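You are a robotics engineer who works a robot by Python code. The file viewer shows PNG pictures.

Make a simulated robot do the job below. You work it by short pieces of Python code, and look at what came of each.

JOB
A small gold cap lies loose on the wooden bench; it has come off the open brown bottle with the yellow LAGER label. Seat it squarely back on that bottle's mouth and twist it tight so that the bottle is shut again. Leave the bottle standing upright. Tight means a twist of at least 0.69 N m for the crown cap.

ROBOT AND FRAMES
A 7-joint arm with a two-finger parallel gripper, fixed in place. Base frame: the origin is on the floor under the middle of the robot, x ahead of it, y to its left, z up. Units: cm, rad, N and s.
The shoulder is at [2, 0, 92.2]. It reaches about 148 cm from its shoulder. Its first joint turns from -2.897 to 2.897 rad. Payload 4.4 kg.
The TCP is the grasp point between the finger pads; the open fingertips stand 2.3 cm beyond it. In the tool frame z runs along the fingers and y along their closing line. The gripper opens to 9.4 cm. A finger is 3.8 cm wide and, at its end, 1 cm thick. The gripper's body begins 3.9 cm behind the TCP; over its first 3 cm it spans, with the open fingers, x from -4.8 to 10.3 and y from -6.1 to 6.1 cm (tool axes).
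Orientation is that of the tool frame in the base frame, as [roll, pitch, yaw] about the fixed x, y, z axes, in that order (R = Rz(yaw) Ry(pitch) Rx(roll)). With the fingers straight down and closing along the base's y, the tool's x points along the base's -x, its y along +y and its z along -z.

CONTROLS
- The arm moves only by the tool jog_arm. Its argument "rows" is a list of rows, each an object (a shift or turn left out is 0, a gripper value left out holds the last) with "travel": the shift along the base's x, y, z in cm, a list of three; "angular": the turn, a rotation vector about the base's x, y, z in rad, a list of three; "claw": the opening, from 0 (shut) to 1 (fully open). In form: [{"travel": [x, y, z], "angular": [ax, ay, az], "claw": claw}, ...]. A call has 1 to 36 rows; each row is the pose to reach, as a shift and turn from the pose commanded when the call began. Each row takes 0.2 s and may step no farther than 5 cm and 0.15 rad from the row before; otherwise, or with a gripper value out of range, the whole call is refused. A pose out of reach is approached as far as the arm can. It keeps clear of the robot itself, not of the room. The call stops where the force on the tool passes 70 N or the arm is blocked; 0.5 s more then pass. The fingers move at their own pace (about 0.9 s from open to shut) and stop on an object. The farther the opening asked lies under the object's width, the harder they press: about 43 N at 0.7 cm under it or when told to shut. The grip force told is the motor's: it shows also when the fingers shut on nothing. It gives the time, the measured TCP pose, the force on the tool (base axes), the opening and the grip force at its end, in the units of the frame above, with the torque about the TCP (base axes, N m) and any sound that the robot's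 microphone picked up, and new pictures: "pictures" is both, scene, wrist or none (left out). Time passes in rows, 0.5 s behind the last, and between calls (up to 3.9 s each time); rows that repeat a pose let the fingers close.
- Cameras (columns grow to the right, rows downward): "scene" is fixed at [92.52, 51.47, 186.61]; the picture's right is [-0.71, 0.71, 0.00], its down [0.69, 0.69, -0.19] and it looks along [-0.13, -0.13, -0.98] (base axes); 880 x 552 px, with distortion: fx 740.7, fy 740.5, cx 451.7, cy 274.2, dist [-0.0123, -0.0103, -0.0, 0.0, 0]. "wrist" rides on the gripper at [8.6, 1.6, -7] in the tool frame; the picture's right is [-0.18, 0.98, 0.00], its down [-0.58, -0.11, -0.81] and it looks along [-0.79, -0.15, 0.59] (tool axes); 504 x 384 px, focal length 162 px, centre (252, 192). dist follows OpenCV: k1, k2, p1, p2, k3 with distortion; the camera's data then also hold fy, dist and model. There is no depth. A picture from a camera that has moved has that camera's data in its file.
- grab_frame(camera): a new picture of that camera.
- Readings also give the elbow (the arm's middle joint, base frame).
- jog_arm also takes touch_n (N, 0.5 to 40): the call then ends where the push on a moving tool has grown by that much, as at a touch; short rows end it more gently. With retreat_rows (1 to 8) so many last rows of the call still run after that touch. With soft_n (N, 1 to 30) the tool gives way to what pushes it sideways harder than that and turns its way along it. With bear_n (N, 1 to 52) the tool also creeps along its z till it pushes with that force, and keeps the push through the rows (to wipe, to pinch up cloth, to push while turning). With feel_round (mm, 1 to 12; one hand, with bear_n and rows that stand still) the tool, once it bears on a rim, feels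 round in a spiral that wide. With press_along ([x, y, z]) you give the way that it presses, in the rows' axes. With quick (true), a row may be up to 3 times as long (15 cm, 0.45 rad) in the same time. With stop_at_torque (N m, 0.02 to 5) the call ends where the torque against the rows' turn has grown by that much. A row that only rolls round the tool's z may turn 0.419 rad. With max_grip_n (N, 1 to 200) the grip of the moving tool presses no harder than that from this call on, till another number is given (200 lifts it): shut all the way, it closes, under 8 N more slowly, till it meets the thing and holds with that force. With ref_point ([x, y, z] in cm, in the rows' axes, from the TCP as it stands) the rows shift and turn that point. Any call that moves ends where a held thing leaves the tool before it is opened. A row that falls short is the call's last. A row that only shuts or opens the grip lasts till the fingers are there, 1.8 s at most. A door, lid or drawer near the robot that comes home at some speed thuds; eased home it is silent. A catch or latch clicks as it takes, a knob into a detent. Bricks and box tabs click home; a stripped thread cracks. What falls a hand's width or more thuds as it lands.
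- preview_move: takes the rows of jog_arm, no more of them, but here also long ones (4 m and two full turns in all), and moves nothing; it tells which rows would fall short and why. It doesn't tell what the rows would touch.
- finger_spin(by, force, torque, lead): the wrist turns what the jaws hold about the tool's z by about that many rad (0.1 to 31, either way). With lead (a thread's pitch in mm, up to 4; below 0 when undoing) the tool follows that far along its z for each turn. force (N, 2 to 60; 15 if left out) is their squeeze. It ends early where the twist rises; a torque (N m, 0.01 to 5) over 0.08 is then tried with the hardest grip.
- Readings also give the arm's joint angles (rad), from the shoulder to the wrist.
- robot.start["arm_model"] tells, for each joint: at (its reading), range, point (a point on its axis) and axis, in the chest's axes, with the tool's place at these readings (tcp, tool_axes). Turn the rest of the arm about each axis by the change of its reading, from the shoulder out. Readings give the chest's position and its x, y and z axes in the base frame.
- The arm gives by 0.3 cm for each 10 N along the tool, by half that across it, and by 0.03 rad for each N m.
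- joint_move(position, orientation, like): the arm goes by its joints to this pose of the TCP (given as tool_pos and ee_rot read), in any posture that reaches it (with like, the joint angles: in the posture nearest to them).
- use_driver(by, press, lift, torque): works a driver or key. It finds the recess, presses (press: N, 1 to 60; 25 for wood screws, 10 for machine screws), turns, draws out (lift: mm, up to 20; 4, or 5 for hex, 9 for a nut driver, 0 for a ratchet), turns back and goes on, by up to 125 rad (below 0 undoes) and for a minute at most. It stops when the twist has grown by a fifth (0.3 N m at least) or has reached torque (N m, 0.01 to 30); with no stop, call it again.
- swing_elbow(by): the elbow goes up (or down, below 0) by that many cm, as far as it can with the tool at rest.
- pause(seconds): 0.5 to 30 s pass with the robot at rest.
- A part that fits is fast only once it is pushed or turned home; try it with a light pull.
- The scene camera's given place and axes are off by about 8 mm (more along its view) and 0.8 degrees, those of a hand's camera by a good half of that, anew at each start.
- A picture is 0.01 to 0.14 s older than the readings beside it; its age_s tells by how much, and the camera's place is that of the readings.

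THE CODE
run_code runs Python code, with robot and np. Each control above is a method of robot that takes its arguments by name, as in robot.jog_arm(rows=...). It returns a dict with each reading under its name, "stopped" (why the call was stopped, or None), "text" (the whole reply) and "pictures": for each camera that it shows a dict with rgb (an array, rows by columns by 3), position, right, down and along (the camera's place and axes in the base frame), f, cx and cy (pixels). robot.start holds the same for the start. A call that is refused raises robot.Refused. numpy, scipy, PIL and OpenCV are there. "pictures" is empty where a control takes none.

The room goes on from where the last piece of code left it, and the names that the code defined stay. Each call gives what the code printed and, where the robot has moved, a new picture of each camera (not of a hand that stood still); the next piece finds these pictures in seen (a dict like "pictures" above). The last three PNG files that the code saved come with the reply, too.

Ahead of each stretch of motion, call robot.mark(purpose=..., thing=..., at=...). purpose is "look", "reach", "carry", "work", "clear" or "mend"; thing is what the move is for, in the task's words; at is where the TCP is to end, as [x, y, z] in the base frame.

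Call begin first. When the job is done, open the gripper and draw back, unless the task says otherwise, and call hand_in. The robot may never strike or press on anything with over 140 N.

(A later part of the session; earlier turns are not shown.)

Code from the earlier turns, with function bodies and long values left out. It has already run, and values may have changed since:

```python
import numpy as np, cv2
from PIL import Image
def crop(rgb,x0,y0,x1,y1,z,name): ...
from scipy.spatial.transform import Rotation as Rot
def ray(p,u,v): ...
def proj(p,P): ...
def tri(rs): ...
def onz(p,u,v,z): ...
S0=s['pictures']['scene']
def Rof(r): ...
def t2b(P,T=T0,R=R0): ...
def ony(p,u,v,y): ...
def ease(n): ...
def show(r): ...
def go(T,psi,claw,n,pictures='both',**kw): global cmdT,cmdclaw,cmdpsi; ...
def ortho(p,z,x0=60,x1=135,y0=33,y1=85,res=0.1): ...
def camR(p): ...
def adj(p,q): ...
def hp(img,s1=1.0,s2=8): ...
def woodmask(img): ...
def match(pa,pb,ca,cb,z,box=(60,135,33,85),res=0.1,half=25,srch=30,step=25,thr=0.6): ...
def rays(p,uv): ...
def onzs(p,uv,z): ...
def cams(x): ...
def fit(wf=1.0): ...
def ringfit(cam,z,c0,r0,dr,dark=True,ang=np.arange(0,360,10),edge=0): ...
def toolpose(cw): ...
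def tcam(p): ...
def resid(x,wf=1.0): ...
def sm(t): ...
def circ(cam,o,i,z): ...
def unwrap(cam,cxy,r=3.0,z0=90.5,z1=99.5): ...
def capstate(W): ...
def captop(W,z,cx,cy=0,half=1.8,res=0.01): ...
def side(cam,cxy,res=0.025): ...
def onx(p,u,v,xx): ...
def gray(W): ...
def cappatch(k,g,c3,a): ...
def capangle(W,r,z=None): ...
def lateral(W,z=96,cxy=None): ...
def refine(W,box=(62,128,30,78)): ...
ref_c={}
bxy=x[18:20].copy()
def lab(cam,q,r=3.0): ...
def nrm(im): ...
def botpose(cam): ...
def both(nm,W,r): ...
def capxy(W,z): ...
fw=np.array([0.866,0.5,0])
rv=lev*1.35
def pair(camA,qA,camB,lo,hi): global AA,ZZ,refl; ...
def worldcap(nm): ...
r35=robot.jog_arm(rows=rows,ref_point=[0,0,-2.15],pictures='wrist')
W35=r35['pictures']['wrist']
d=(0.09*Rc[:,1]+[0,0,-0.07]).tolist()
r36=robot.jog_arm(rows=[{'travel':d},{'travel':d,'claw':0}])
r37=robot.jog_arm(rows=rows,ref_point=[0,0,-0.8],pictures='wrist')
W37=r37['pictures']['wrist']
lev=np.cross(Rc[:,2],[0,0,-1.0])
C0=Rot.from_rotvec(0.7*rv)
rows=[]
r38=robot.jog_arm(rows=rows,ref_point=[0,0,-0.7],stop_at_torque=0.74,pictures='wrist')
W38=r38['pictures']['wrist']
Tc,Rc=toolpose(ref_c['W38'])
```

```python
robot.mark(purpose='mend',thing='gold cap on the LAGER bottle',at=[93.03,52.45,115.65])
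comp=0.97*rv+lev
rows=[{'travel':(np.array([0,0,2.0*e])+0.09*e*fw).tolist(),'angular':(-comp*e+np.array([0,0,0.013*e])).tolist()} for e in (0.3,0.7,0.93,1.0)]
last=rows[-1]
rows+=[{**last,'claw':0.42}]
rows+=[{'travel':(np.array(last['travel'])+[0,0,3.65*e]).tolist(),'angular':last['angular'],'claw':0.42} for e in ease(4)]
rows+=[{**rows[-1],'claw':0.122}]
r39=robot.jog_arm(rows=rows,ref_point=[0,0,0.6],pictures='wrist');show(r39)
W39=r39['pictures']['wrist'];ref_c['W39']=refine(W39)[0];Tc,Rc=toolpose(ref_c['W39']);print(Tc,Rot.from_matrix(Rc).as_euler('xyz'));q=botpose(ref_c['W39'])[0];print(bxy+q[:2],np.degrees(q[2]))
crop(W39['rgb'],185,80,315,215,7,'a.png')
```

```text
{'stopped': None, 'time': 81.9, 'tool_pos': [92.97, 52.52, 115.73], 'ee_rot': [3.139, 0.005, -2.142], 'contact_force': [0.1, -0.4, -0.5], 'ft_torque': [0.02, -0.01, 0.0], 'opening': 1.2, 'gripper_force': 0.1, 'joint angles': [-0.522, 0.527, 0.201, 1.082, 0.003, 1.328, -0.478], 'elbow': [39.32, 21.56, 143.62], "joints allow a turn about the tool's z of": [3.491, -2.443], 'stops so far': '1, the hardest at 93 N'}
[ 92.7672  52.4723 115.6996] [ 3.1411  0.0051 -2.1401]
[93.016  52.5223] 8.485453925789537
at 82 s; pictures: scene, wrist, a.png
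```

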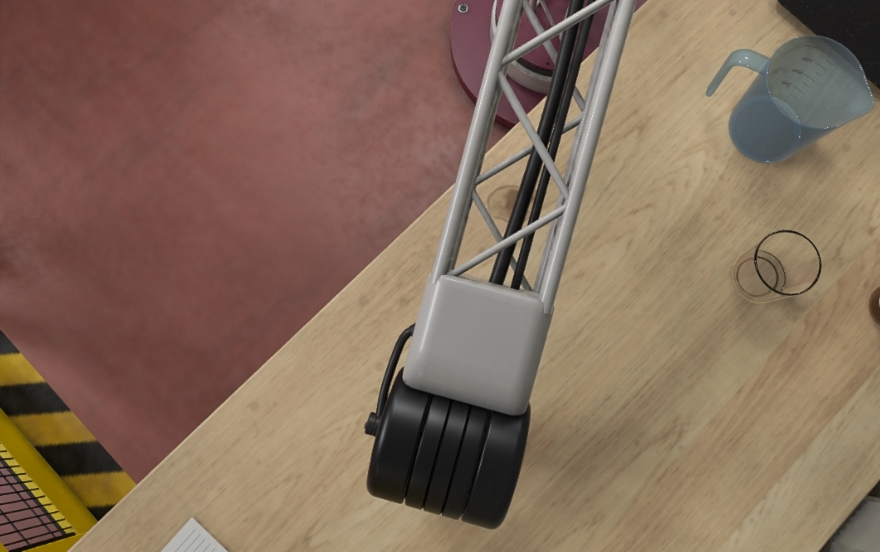

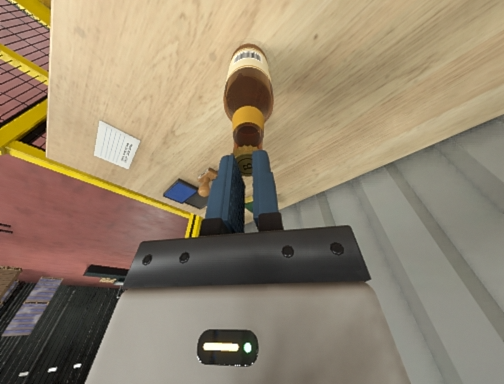

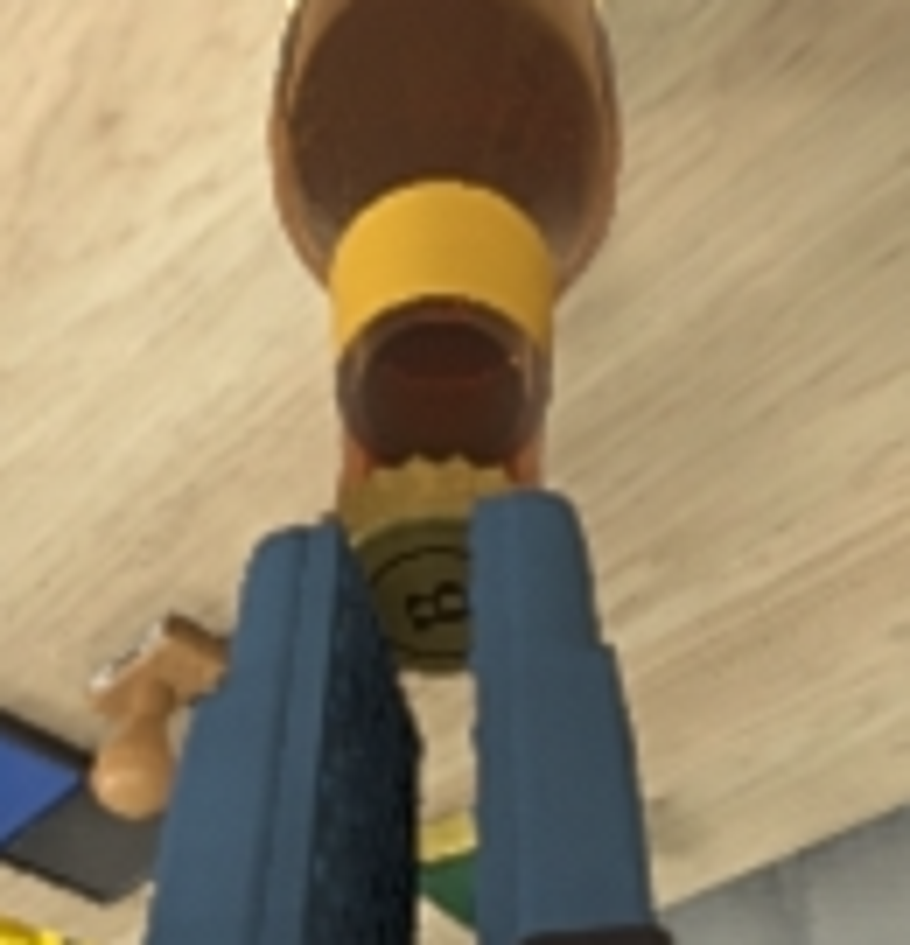

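```python
robot.mark(purpose='work',thing='gold cap on the LAGER bottle',at=[93.0,52.47,115.15])
lev=np.cross(Rc[:,2],[0,0,-1.0]);print(lev);sh=-0.05*Rc[:,1]
rows=[]
for z in (0.3,0.6,1.05,1.65,2.3,2.9,3.35,3.7,3.9,4.0):
    e=max(0,z-0.45)/3.55;f_=min(1,z/0.3)
    rows.append({'travel':(np.array([0,0,-z])-0.09*e*fw+sh*f_).tolist(),'angular':(rv*e+lev*f_).tolist()})
r40=robot.jog_arm(rows=rows,ref_point=[0,0,-2.2],pictures='wrist');show(r40);C0=Rot.from_rotvec(rv)
W40=r40['pictures']['wrist'];ref_c['W40']=refine(W40)[0];Tc,Rc=toolpose(ref_c['W40']);print(Tc,Rot.from_matrix(Rc).as_euler('xyz'));print(np.array(r40['ft_torque'])@Rof(r40),np.array(r40['contact_force'])@Rof(r40))
```

```text
[-0.0046  0.0024  0.    ]
{'stopped': None, 'time': 84.0, 'tool_pos': [93.12, 52.41, 115.01], 'ee_rot': [-3.138, 0.0, -2.14], 'contact_force': [1.7, 2.0, 62.2], 'ft_torque': [0.02, 0.04, 0.04], 'opening': 1.2, 'gripper_force': 0.1, 'joint angles': [-0.522, 0.532, 0.204, 1.08, -0.002, 1.326, -0.476], 'elbow': [39.71, 21.53, 143.19], "joints allow a turn about the tool's z of": [3.491, -2.443], 'stops so far': '1, the hardest at 93 N'}
[ 92.9025  52.4488 115.1236] [-3.1393  0.     -2.1394]
[-0.0445  0.0046 -0.04  ] [ -2.6009  -0.5775 -62.1983]
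at 84 s; pictures: scene, wrist
```

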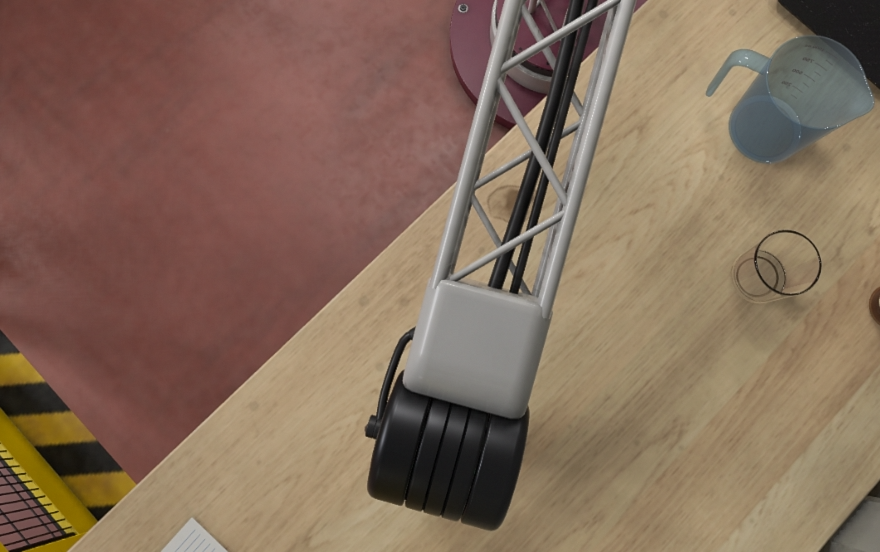

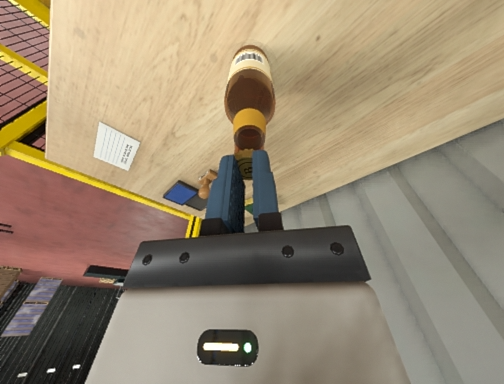

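```python
rows=[]
for e,a in [(0.6,0.01),(1,0.04),(1,0.085),(1,0.13),(1,0.175)]:
    rows.append({'travel':(np.array([0,0,-0.2*e])+0.02*e*fw).tolist(),'angular':(C0*Rot.from_rotvec([0,0,-a])*C0.inv()).as_rotvec().tolist()})
r41=robot.jog_arm(rows=rows,ref_point=[0,0,-2.15],stop_at_torque=0.84,pictures='wrist');show(r41)
W41=r41['pictures']['wrist'];ref_c['W41']=refine(W41)[0];print([np.degrees(botpose(ref_c[n])[0][2]) for n in('W40','W41')]);print(np.array(r41['ft_torque'])@Rof(r41),np.array(r41['contact_force'])@Rof(r41))
Image.fromarray(np.hstack([cv2.resize(k['rgb'][135:185,225:275],None,fx=10,fy=10,interpolation=cv2.INTER_CUBIC) for k in (W40,W41)])).save('b.png')
```

```text
{'stopped': None, 'time': 86.1, 'tool_pos': [93.11, 52.4, 115.05], 'ee_rot': [-3.138, 0.0, -2.293], 'contact_force': [0.6, 2.2, 64.7], 'ft_torque': [0.05, 0.04, 0.68], 'opening': 1.21, 'gripper_force': 0.3, 'joint angles': [-0.522, 0.531, 0.204, 1.08, -0.002, 1.325, -0.325], 'elbow': [39.62, 21.76, 143.21], "joints allow a turn about the tool's z of": [3.316, -2.618], 'stops so far': '1, the hardest at 93 N'}
[np.float64(8.712349523649085), np.float64(7.77155760032085)]
[-0.0631 -0.0135 -0.68  ] [ -2.0474   0.7716 -64.7032]
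at 86 s; pictures: scene, wrist, b.png
```

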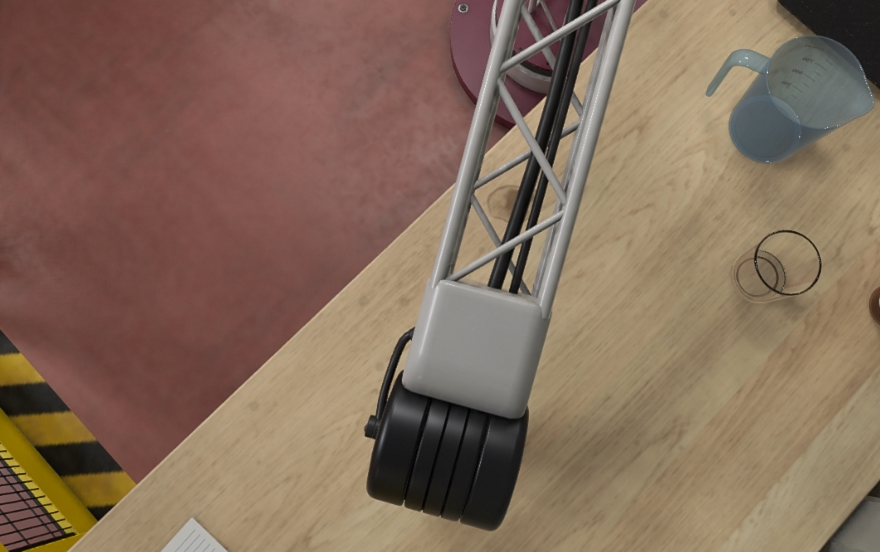

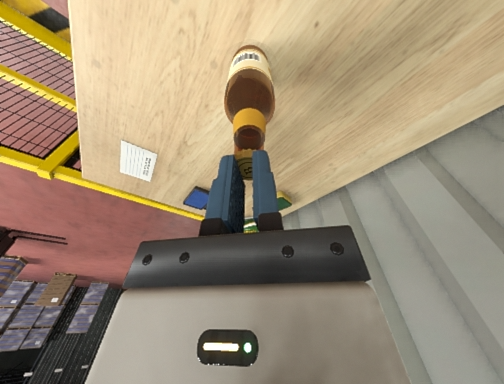

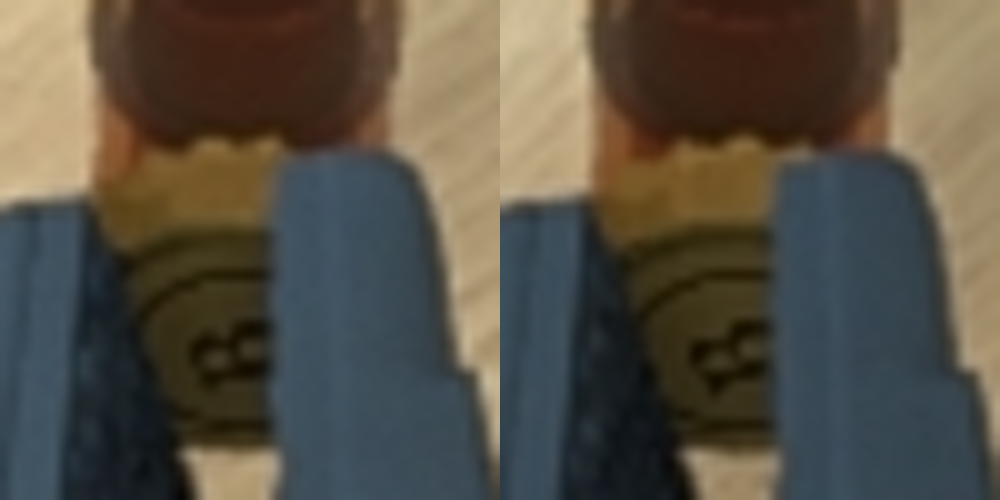

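```python
robot.mark(purpose='reach',thing='top of the gold cap, with the palm',at=[93.0,52.47,109.1])
rows=[]
for e,z in [(0.15,0.6),(0.42,1.6),(0.72,2.7),(0.95,3.6),(1,4.05)]:
    rows.append({'travel':(np.array([0,0,z])+0.07*e*fw).tolist(),'angular':(-rv*e+np.array([0,0,0.02*min(1,e*2)])).tolist()})
last=rows[-1]
rows+=[{**last,'claw':0.75}]
rows+=[{'travel':(np.array(last['travel'])+[0,0,-5.6*e]).tolist(),'angular':last['angular'],'claw':1.0} for e in ease(6)]
r42=robot.jog_arm(rows=rows,ref_point=[0,0,-2.15],pictures='wrist');show(r42)
W42=r42['pictures']['wrist'];ref_c['W42']=refine(W42)[0];Tc,Rc=toolpose(ref_c['W42']);print(Tc,Rot.from_matrix(Rc).as_euler('xyz'));q=botpose(ref_c['W42'])[0];print(bxy+q[:2],np.degrees(q[2]))
crop(W42['rgb'],165,110,335,260,6,'a.png')
```

```text
{'stopped': None, 'time': 89.7, 'tool_pos': [93.1, 52.52, 109.97], 'ee_rot': [-3.141, -0.004, -2.294], 'contact_force': [0.3, -0.2, -0.2], 'ft_torque': [-0.01, 0.03, 0.0], 'opening': 9.42, 'gripper_force': 0.0, 'joint angles': [-0.524, 0.534, 0.237, 1.112, -0.002, 1.262, -0.323], 'elbow': [40.46, 22.25, 142.19], "joints allow a turn about the tool's z of": [3.316, -2.618], 'stops so far': '1, the hardest at 93 N'}
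[ 92.9636  52.5368 110.1697] [-3.1414 -0.0038 -2.2924]
[93.0816 52.497 ] 7.899167765537033
at 90 s; pictures: scene, wrist, a.png
```

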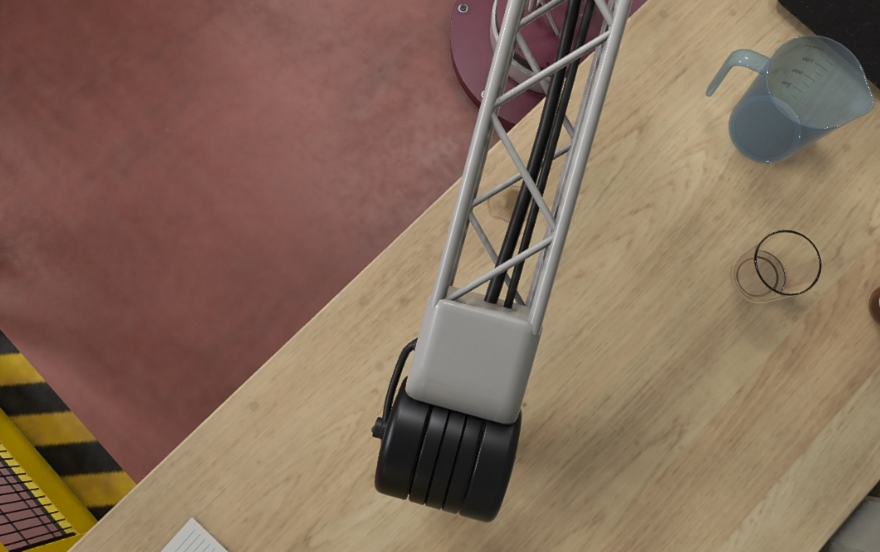

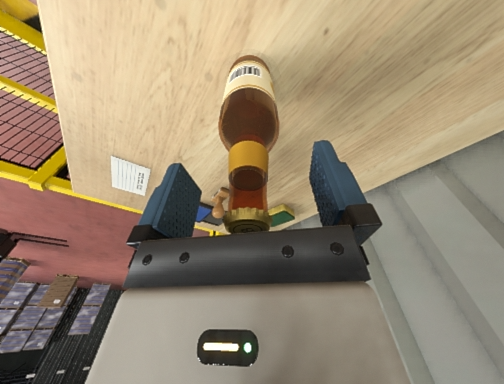

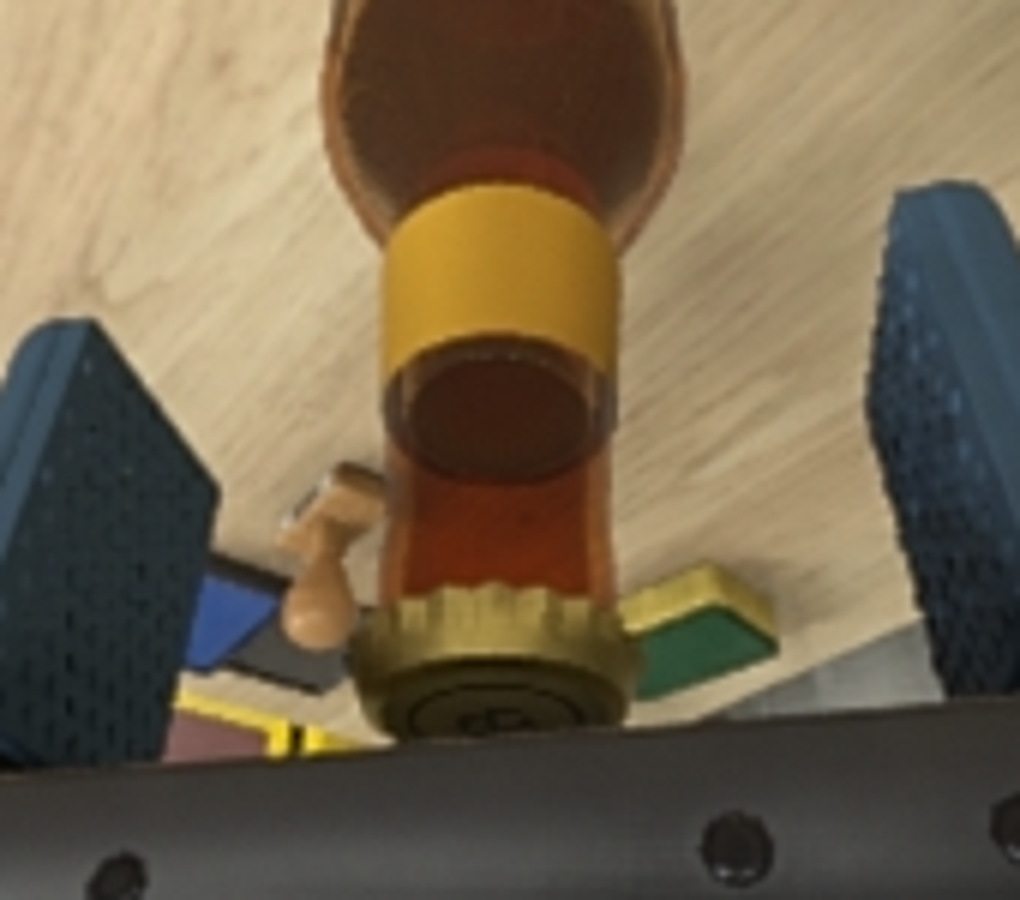

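```python
robot.mark(purpose='work',thing='gold cap on the LAGER bottle',at=[93.0,52.47,109.0])
lev=np.cross(Rc[:,2],[0,0,-1.0]);print(lev)
rows=[{'travel':[-0.05*min(1,z/0.5),-0.07*min(1,z/0.5),-z],'angular':(lev*min(1,z/0.5)).tolist()} for z in np.arange(0.25,2.6,0.22).tolist()]
r43=robot.jog_arm(rows=rows,touch_n=4,pictures='wrist');show(r43)
W43=r43['pictures']['wrist'];crop(W43['rgb'],165,110,335,260,6,'a.png')
```

```text
[ 0.003  -0.0023  0.    ]
{'stopped': "stopped in row 7: the force on the tool changed by as much as was asked; the commanded pose now lies on the row's line, as far along as the tool got", 'time': 91.6, 'tool_pos': [93.02, 52.35, 109.15], 'ee_rot': [-3.141, -0.004, -2.294], 'contact_force': [-0.3, 1.2, 0.0], 'ft_torque': [-0.01, 0.03, 0.0], 'opening': 9.42, 'gripper_force': 0.1, 'joint angles': [-0.522, 0.536, 0.243, 1.117, -0.002, 1.25, -0.325], 'elbow': [40.35, 21.98, 142.03], "joints allow a turn about the tool's z of": [3.316, -2.618], 'stops so far': '1, the hardest at 93 N', 'stopped in row 7': "the force on the tool changed by as much as was asked; the commanded pose now lies on the row's line, as far along as the tool got"}
at 92 s; pictures: scene, wrist, a.png
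```

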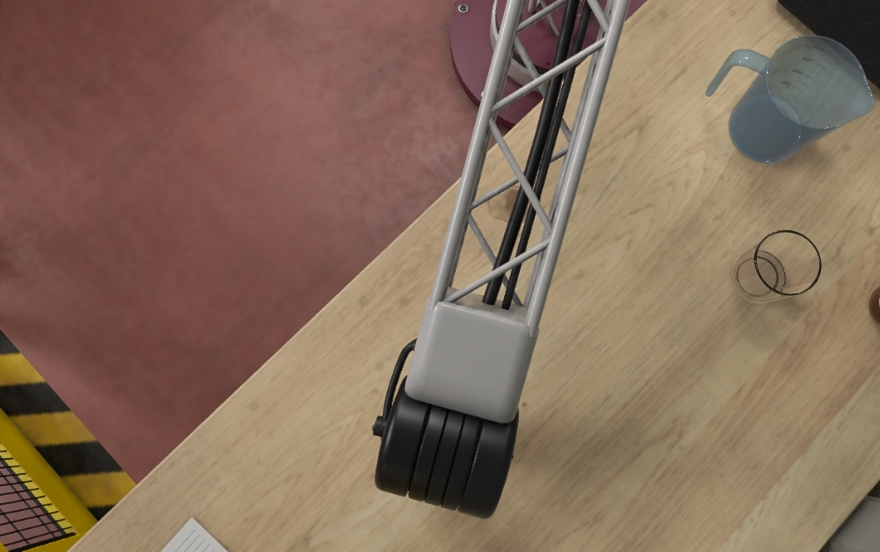

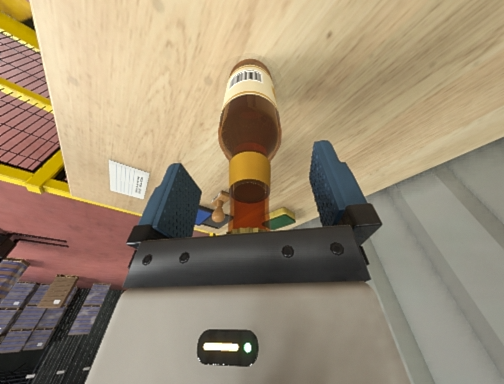

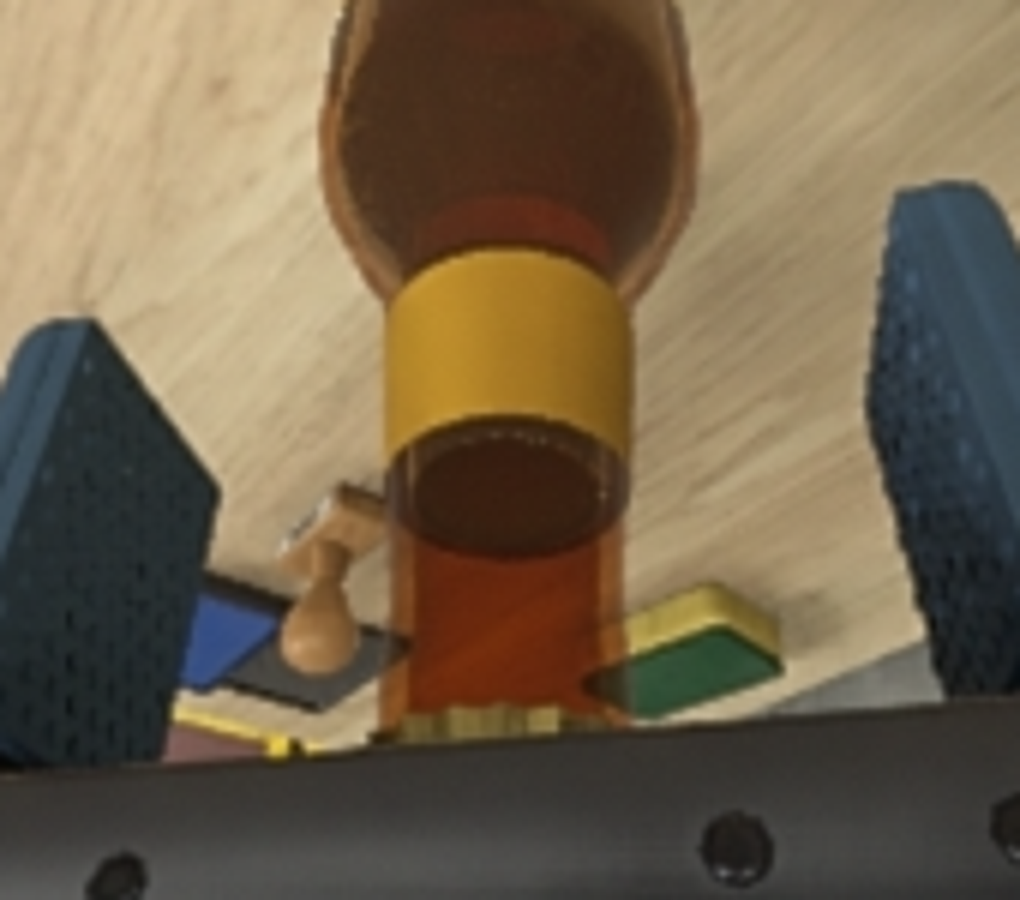

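```python
rows=[]
for z in (0.25,0.65,1.2,1.8,2.35,2.8,3.1,3.3,3.42):
    e=z/3.55
    rows.append({'travel':(np.array([0,0,-z])-0.07*e*fw).tolist(),'angular':(rv*e*0.9).tolist()})
r44=robot.jog_arm(rows=rows,ref_point=[0,0,3.85],pictures='wrist');show(r44);C0=Rot.from_rotvec(rv*0.87)
W44=r44['pictures']['wrist'];ref_c['W44']=refine(W44)[0];Tc,Rc=toolpose(ref_c['W44']);print(Tc,Rot.from_matrix(Rc).as_euler('xyz'),np.cross(Rc[:,2],[0,0,-1.0]));q=botpose(ref_c['W44'])[0];print(bxy+q[:2],np.degrees(q[2]))
F=np.array(r44['contact_force']);print('moment at cap',np.array(r44['ft_torque'])-np.cross([0,0,0.039],F))
```

```text
{'stopped': None, 'time': 93.6, 'tool_pos': [93.02, 52.33, 108.85], 'ee_rot': [-3.14, -0.002, -2.302], 'contact_force': [3.8, 1.4, 59.5], 'ft_torque': [-0.01, 0.18, 0.03], 'opening': 9.42, 'gripper_force': 0.1, 'joint angles': [-0.522, 0.534, 0.246, 1.119, -0.002, 1.244, -0.318], 'elbow': [40.71, 22.26, 141.88], "joints allow a turn about the tool's z of": [3.316, -2.618], 'stops so far': '1, the hardest at 93 N'}
[ 92.8841  52.3912 108.8281] [-3.1398 -0.0021 -2.2981] [ 0.0028 -0.0001  0.    ]
[93.0786 52.5096] 7.575598668056546
moment at cap [0.0446 0.0318 0.03  ]
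at 94 s; pictures: scene, wrist
```

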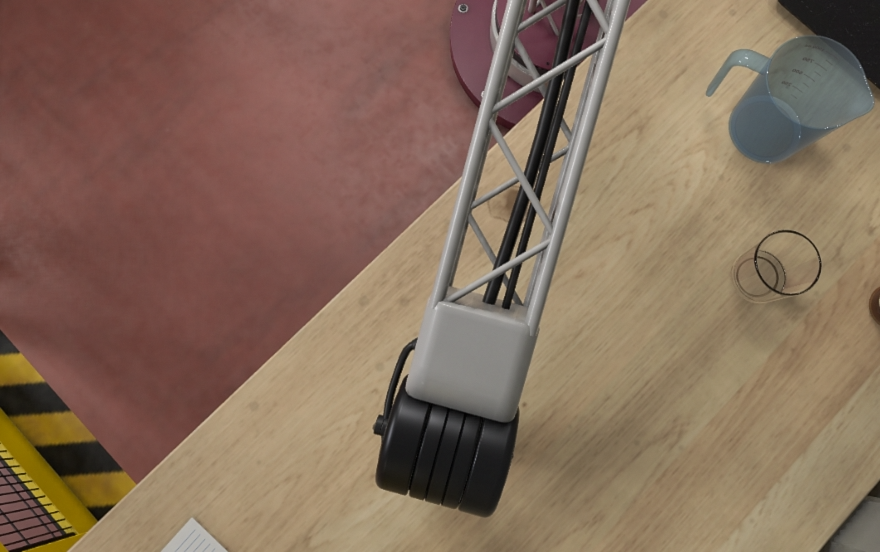

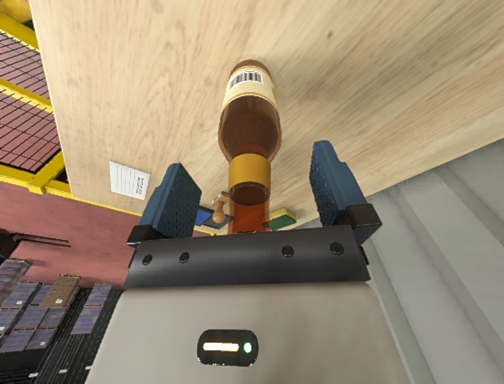

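```python
rows=[]
for e,a in [(0.55,0.005),(0.9,0.02),(1,0.06),(1,0.105),(1,0.15),(1,0.195)]:
    rows.append({'travel':(np.array([0.06*e,0.025*e,-0.37*e])).tolist(),'angular':(Rot.from_rotvec(0.08*rv*e)*C0*Rot.from_rotvec([0,0,-a])*C0.inv()).as_rotvec().tolist()})
r45=robot.jog_arm(rows=rows,ref_point=[0,0,4.0],stop_at_torque=0.88,pictures='wrist');show(r45)
W45=r45['pictures']['wrist'];ref_c['W45']=refine(W45)[0];print([np.degrees(botpose(ref_c[n])[0][2]) for n in('W44','W45')])
F=np.array(r45['contact_force']);print('moment at cap',np.array(r45['ft_torque'])-np.cross([0,0,0.039],F))
```

```text
{'stopped': None, 'time': 95.9, 'tool_pos': [93.02, 52.34, 108.84], 'ee_rot': [-3.141, 0.003, -2.473], 'contact_force': [-0.5, -3.6, 65.9], 'ft_torque': [0.1, 0.07, 0.75], 'opening': 9.42, 'gripper_force': 0.0, 'joint angles': [-0.522, 0.532, 0.248, 1.119, 0.0, 1.239, -0.148], 'elbow': [40.59, 21.69, 142.04], "joints allow a turn about the tool's z of": [3.142, -2.793], 'stops so far': '1, the hardest at 93 N'}
[np.float64(7.575598668056546), np.float64(5.22227176283781)]
moment at cap [-0.0404  0.0895  0.75  ]
at 96 s; pictures: scene, wrist
```

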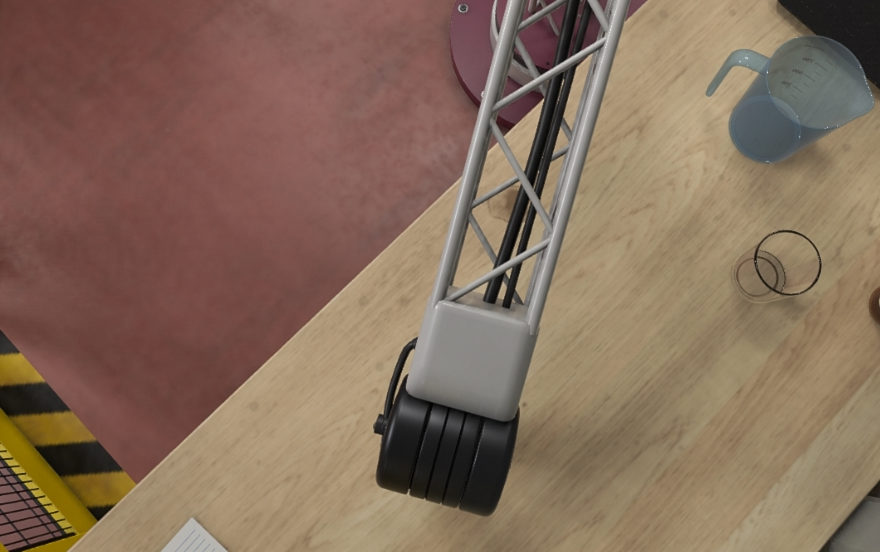

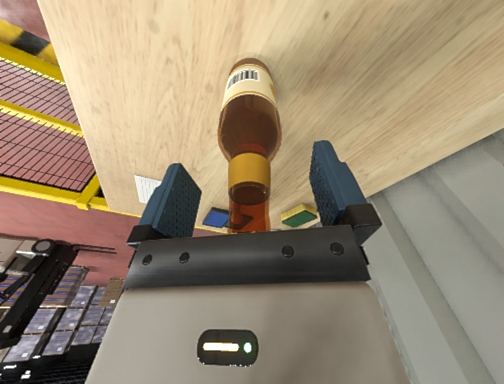

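```python
C0=Rot.from_rotvec(rv*0.95);rows=[]
for e,a in [(0.6,0.035),(1,0.075),(1,0.115),(1,0.15)]:
    rows.append({'travel':(np.array([-0.01*e,-0.04*e,-0.06*e])).tolist(),'angular':(C0*Rot.from_rotvec([0,0,-a])*C0.inv()).as_rotvec().tolist()})
r46=robot.jog_arm(rows=rows,ref_point=[0,0,4.0],stop_at_torque=0.4,pictures='wrist');show(r46)
W46=r46['pictures']['wrist'];ref_c['W46']=refine(W46)[0];print([np.degrees(botpose(ref_c[n])[0][2]) for n in('W45','W46')])
```

```text
{'stopped': None, 'time': 97.1, 'tool_pos': [93.06, 52.32, 108.84], 'ee_rot': [3.138, 0.0, -2.619], 'contact_force': [-2.6, -1.8, 66.1], 'ft_torque': [-0.03, -0.07, 0.73], 'opening': 9.42, 'gripper_force': 0.0, 'joint angles': [-0.52, 0.534, 0.248, 1.119, 0.003, 1.241, -0.002], 'elbow': [40.82, 22.14, 142.0], "joints allow a turn about the tool's z of": [2.967, -2.967], 'stops so far': '1, the hardest at 93 N'}
[np.float64(5.22227176283781), np.float64(4.315639017073288)]
at 97 s; pictures: scene, wrist
```

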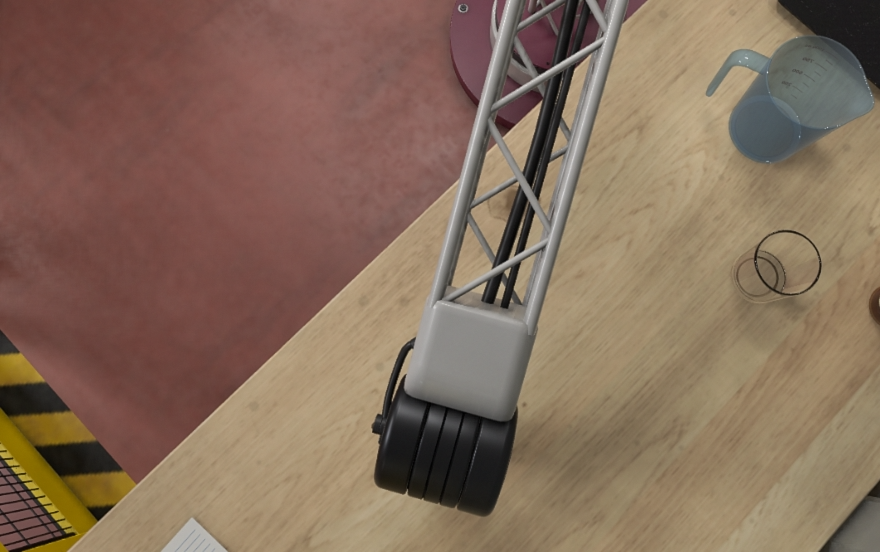

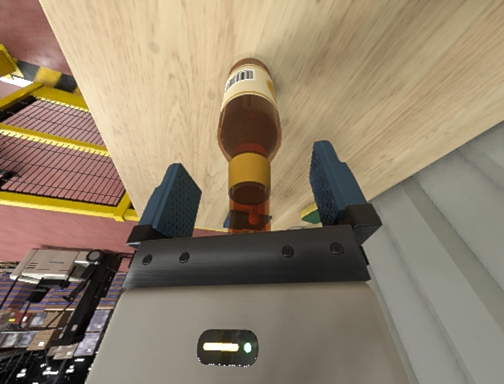

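```python
robot.mark(purpose='clear',thing='LAGER bottle',at=[84,45,123])
rows=[]
path=[(0,0,0.5),(0,0,1.5),(0,0,2.8),(0,0,4.2),(0,0,6.2),(0,0,8.8),(0,0,11.6),(-0.5,-0.4,14.0),(-2.2,-1.8,15.9),(-4.5,-3.7,17.0),(-6.6,-5.4,17.6),(-8.1,-6.6,17.8),(-8.8,-7.2,17.85),(-9,-7.35,17.85)]
for p in path:
    e=min(1,p[2]/3.8)
    rows.append({'travel':(np.array(p,float)+0.04*e*fw).tolist(),'angular':(-0.95*rv*e+np.array([0,0,0.02*min(1,2*e)])).tolist(),'claw':1.0})
r47=robot.jog_arm(rows=rows,ref_point=[0,0,4.0],pictures='both');show(r47)
S47=robot.grab_frame(camera='scene')['pictures']['scene'];W47=robot.grab_frame(camera='wrist')['pictures']['wrist']
Image.fromarray(np.hstack([cv2.resize(k['rgb'][395:485,400:490],None,fx=7,fy=7,interpolation=cv2.INTER_CUBIC) for k in (S0,S47)])).save('a.png')
crop(W47['rgb'],195,60,315,215,6,'b.png')
df=np.abs(cv2.GaussianBlur(S47['rgb'].astype(np.float32),(0,0),1.5)-cv2.GaussianBlur(S0['rgb'].astype(np.float32),(0,0),1.5)).mean(2)
Image.fromarray(np.clip(df*4,0,255).astype(np.uint8)).save('c.png')
```

```text
{'stopped': None, 'time': 100.2, 'tool_pos': [84.13, 44.89, 122.86], 'ee_rot': [-3.14, 0.001, -2.62], 'contact_force': [0.4, 0.6, 0.8], 'ft_torque': [-0.01, -0.03, -0.02], 'opening': 9.42, 'gripper_force': 0.0, 'joint angles': [-0.501, 0.307, 0.237, 1.267, -0.002, 1.328, -0.017], 'elbow': [29.82, 15.25, 150.79], "joints allow a turn about the tool's z of": [2.967, -2.967], 'stops so far': '1, the hardest at 93 N'}
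at 100 s; pictures: scene, wrist, a.png, b.png, c.png
```

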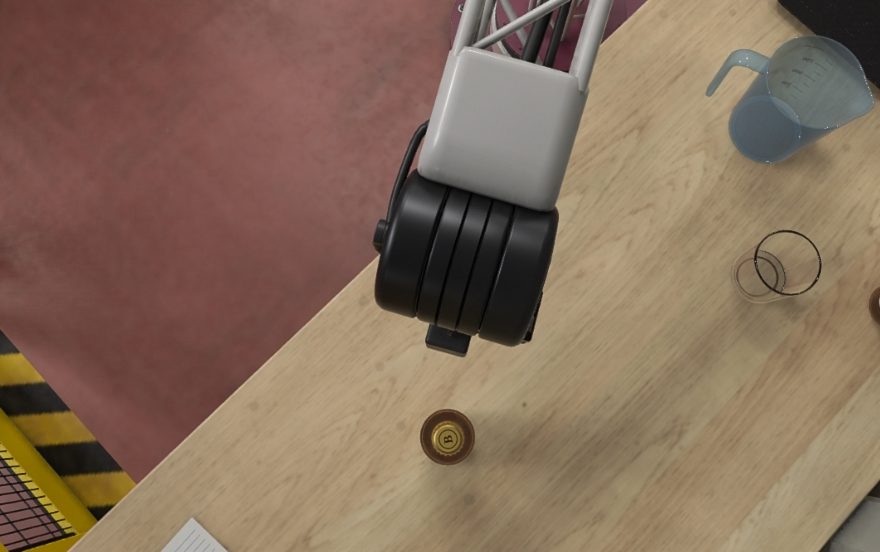

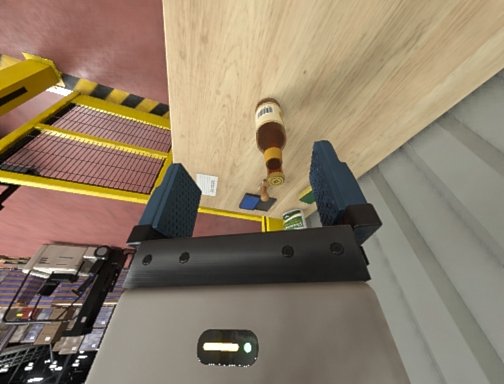

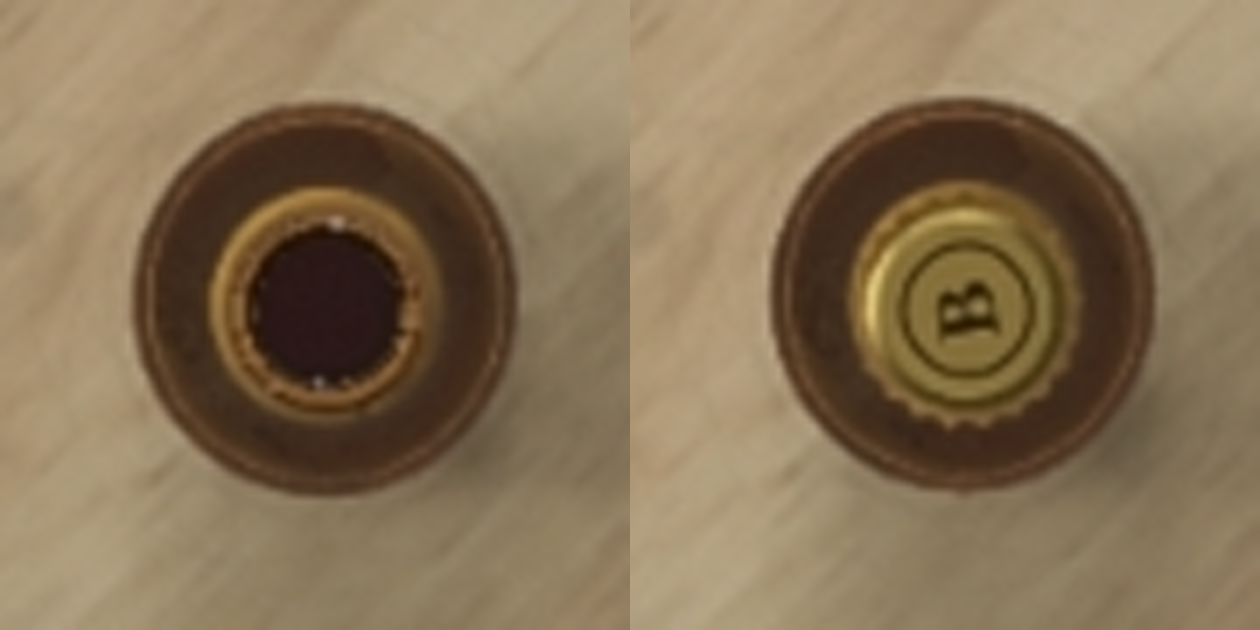

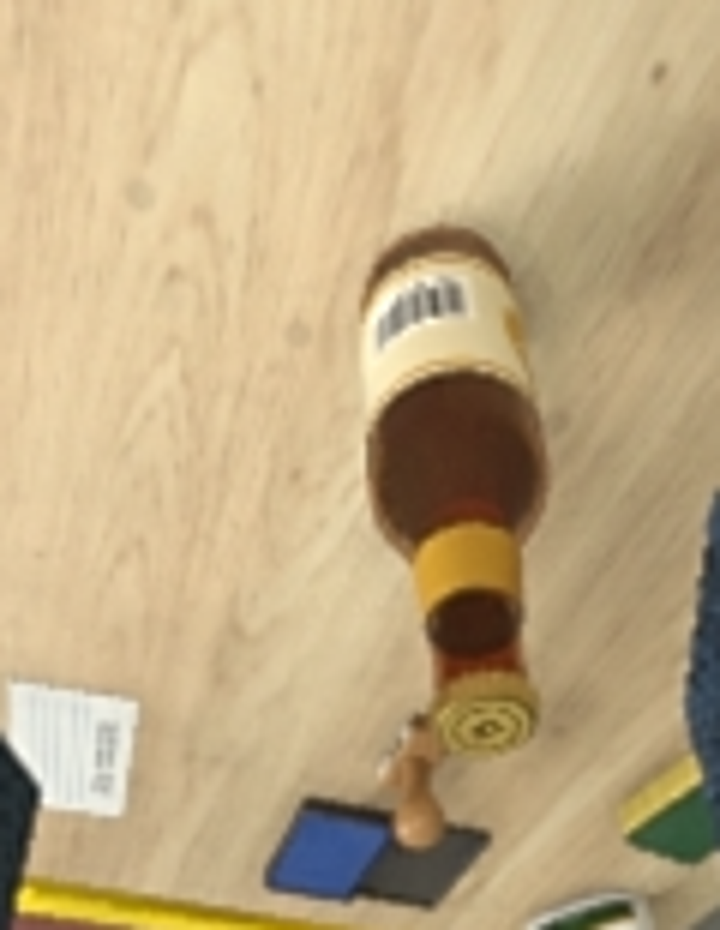

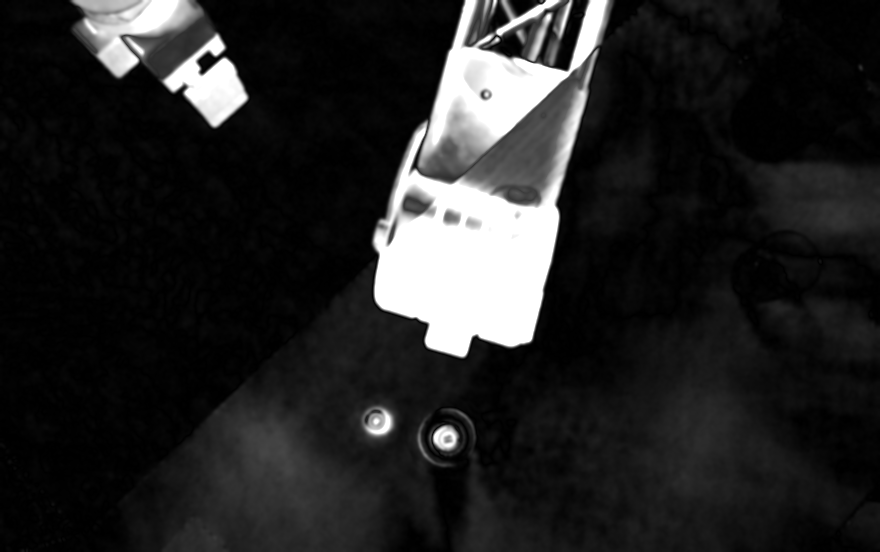

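Request:
hand_in()

```text
Handed in.
```

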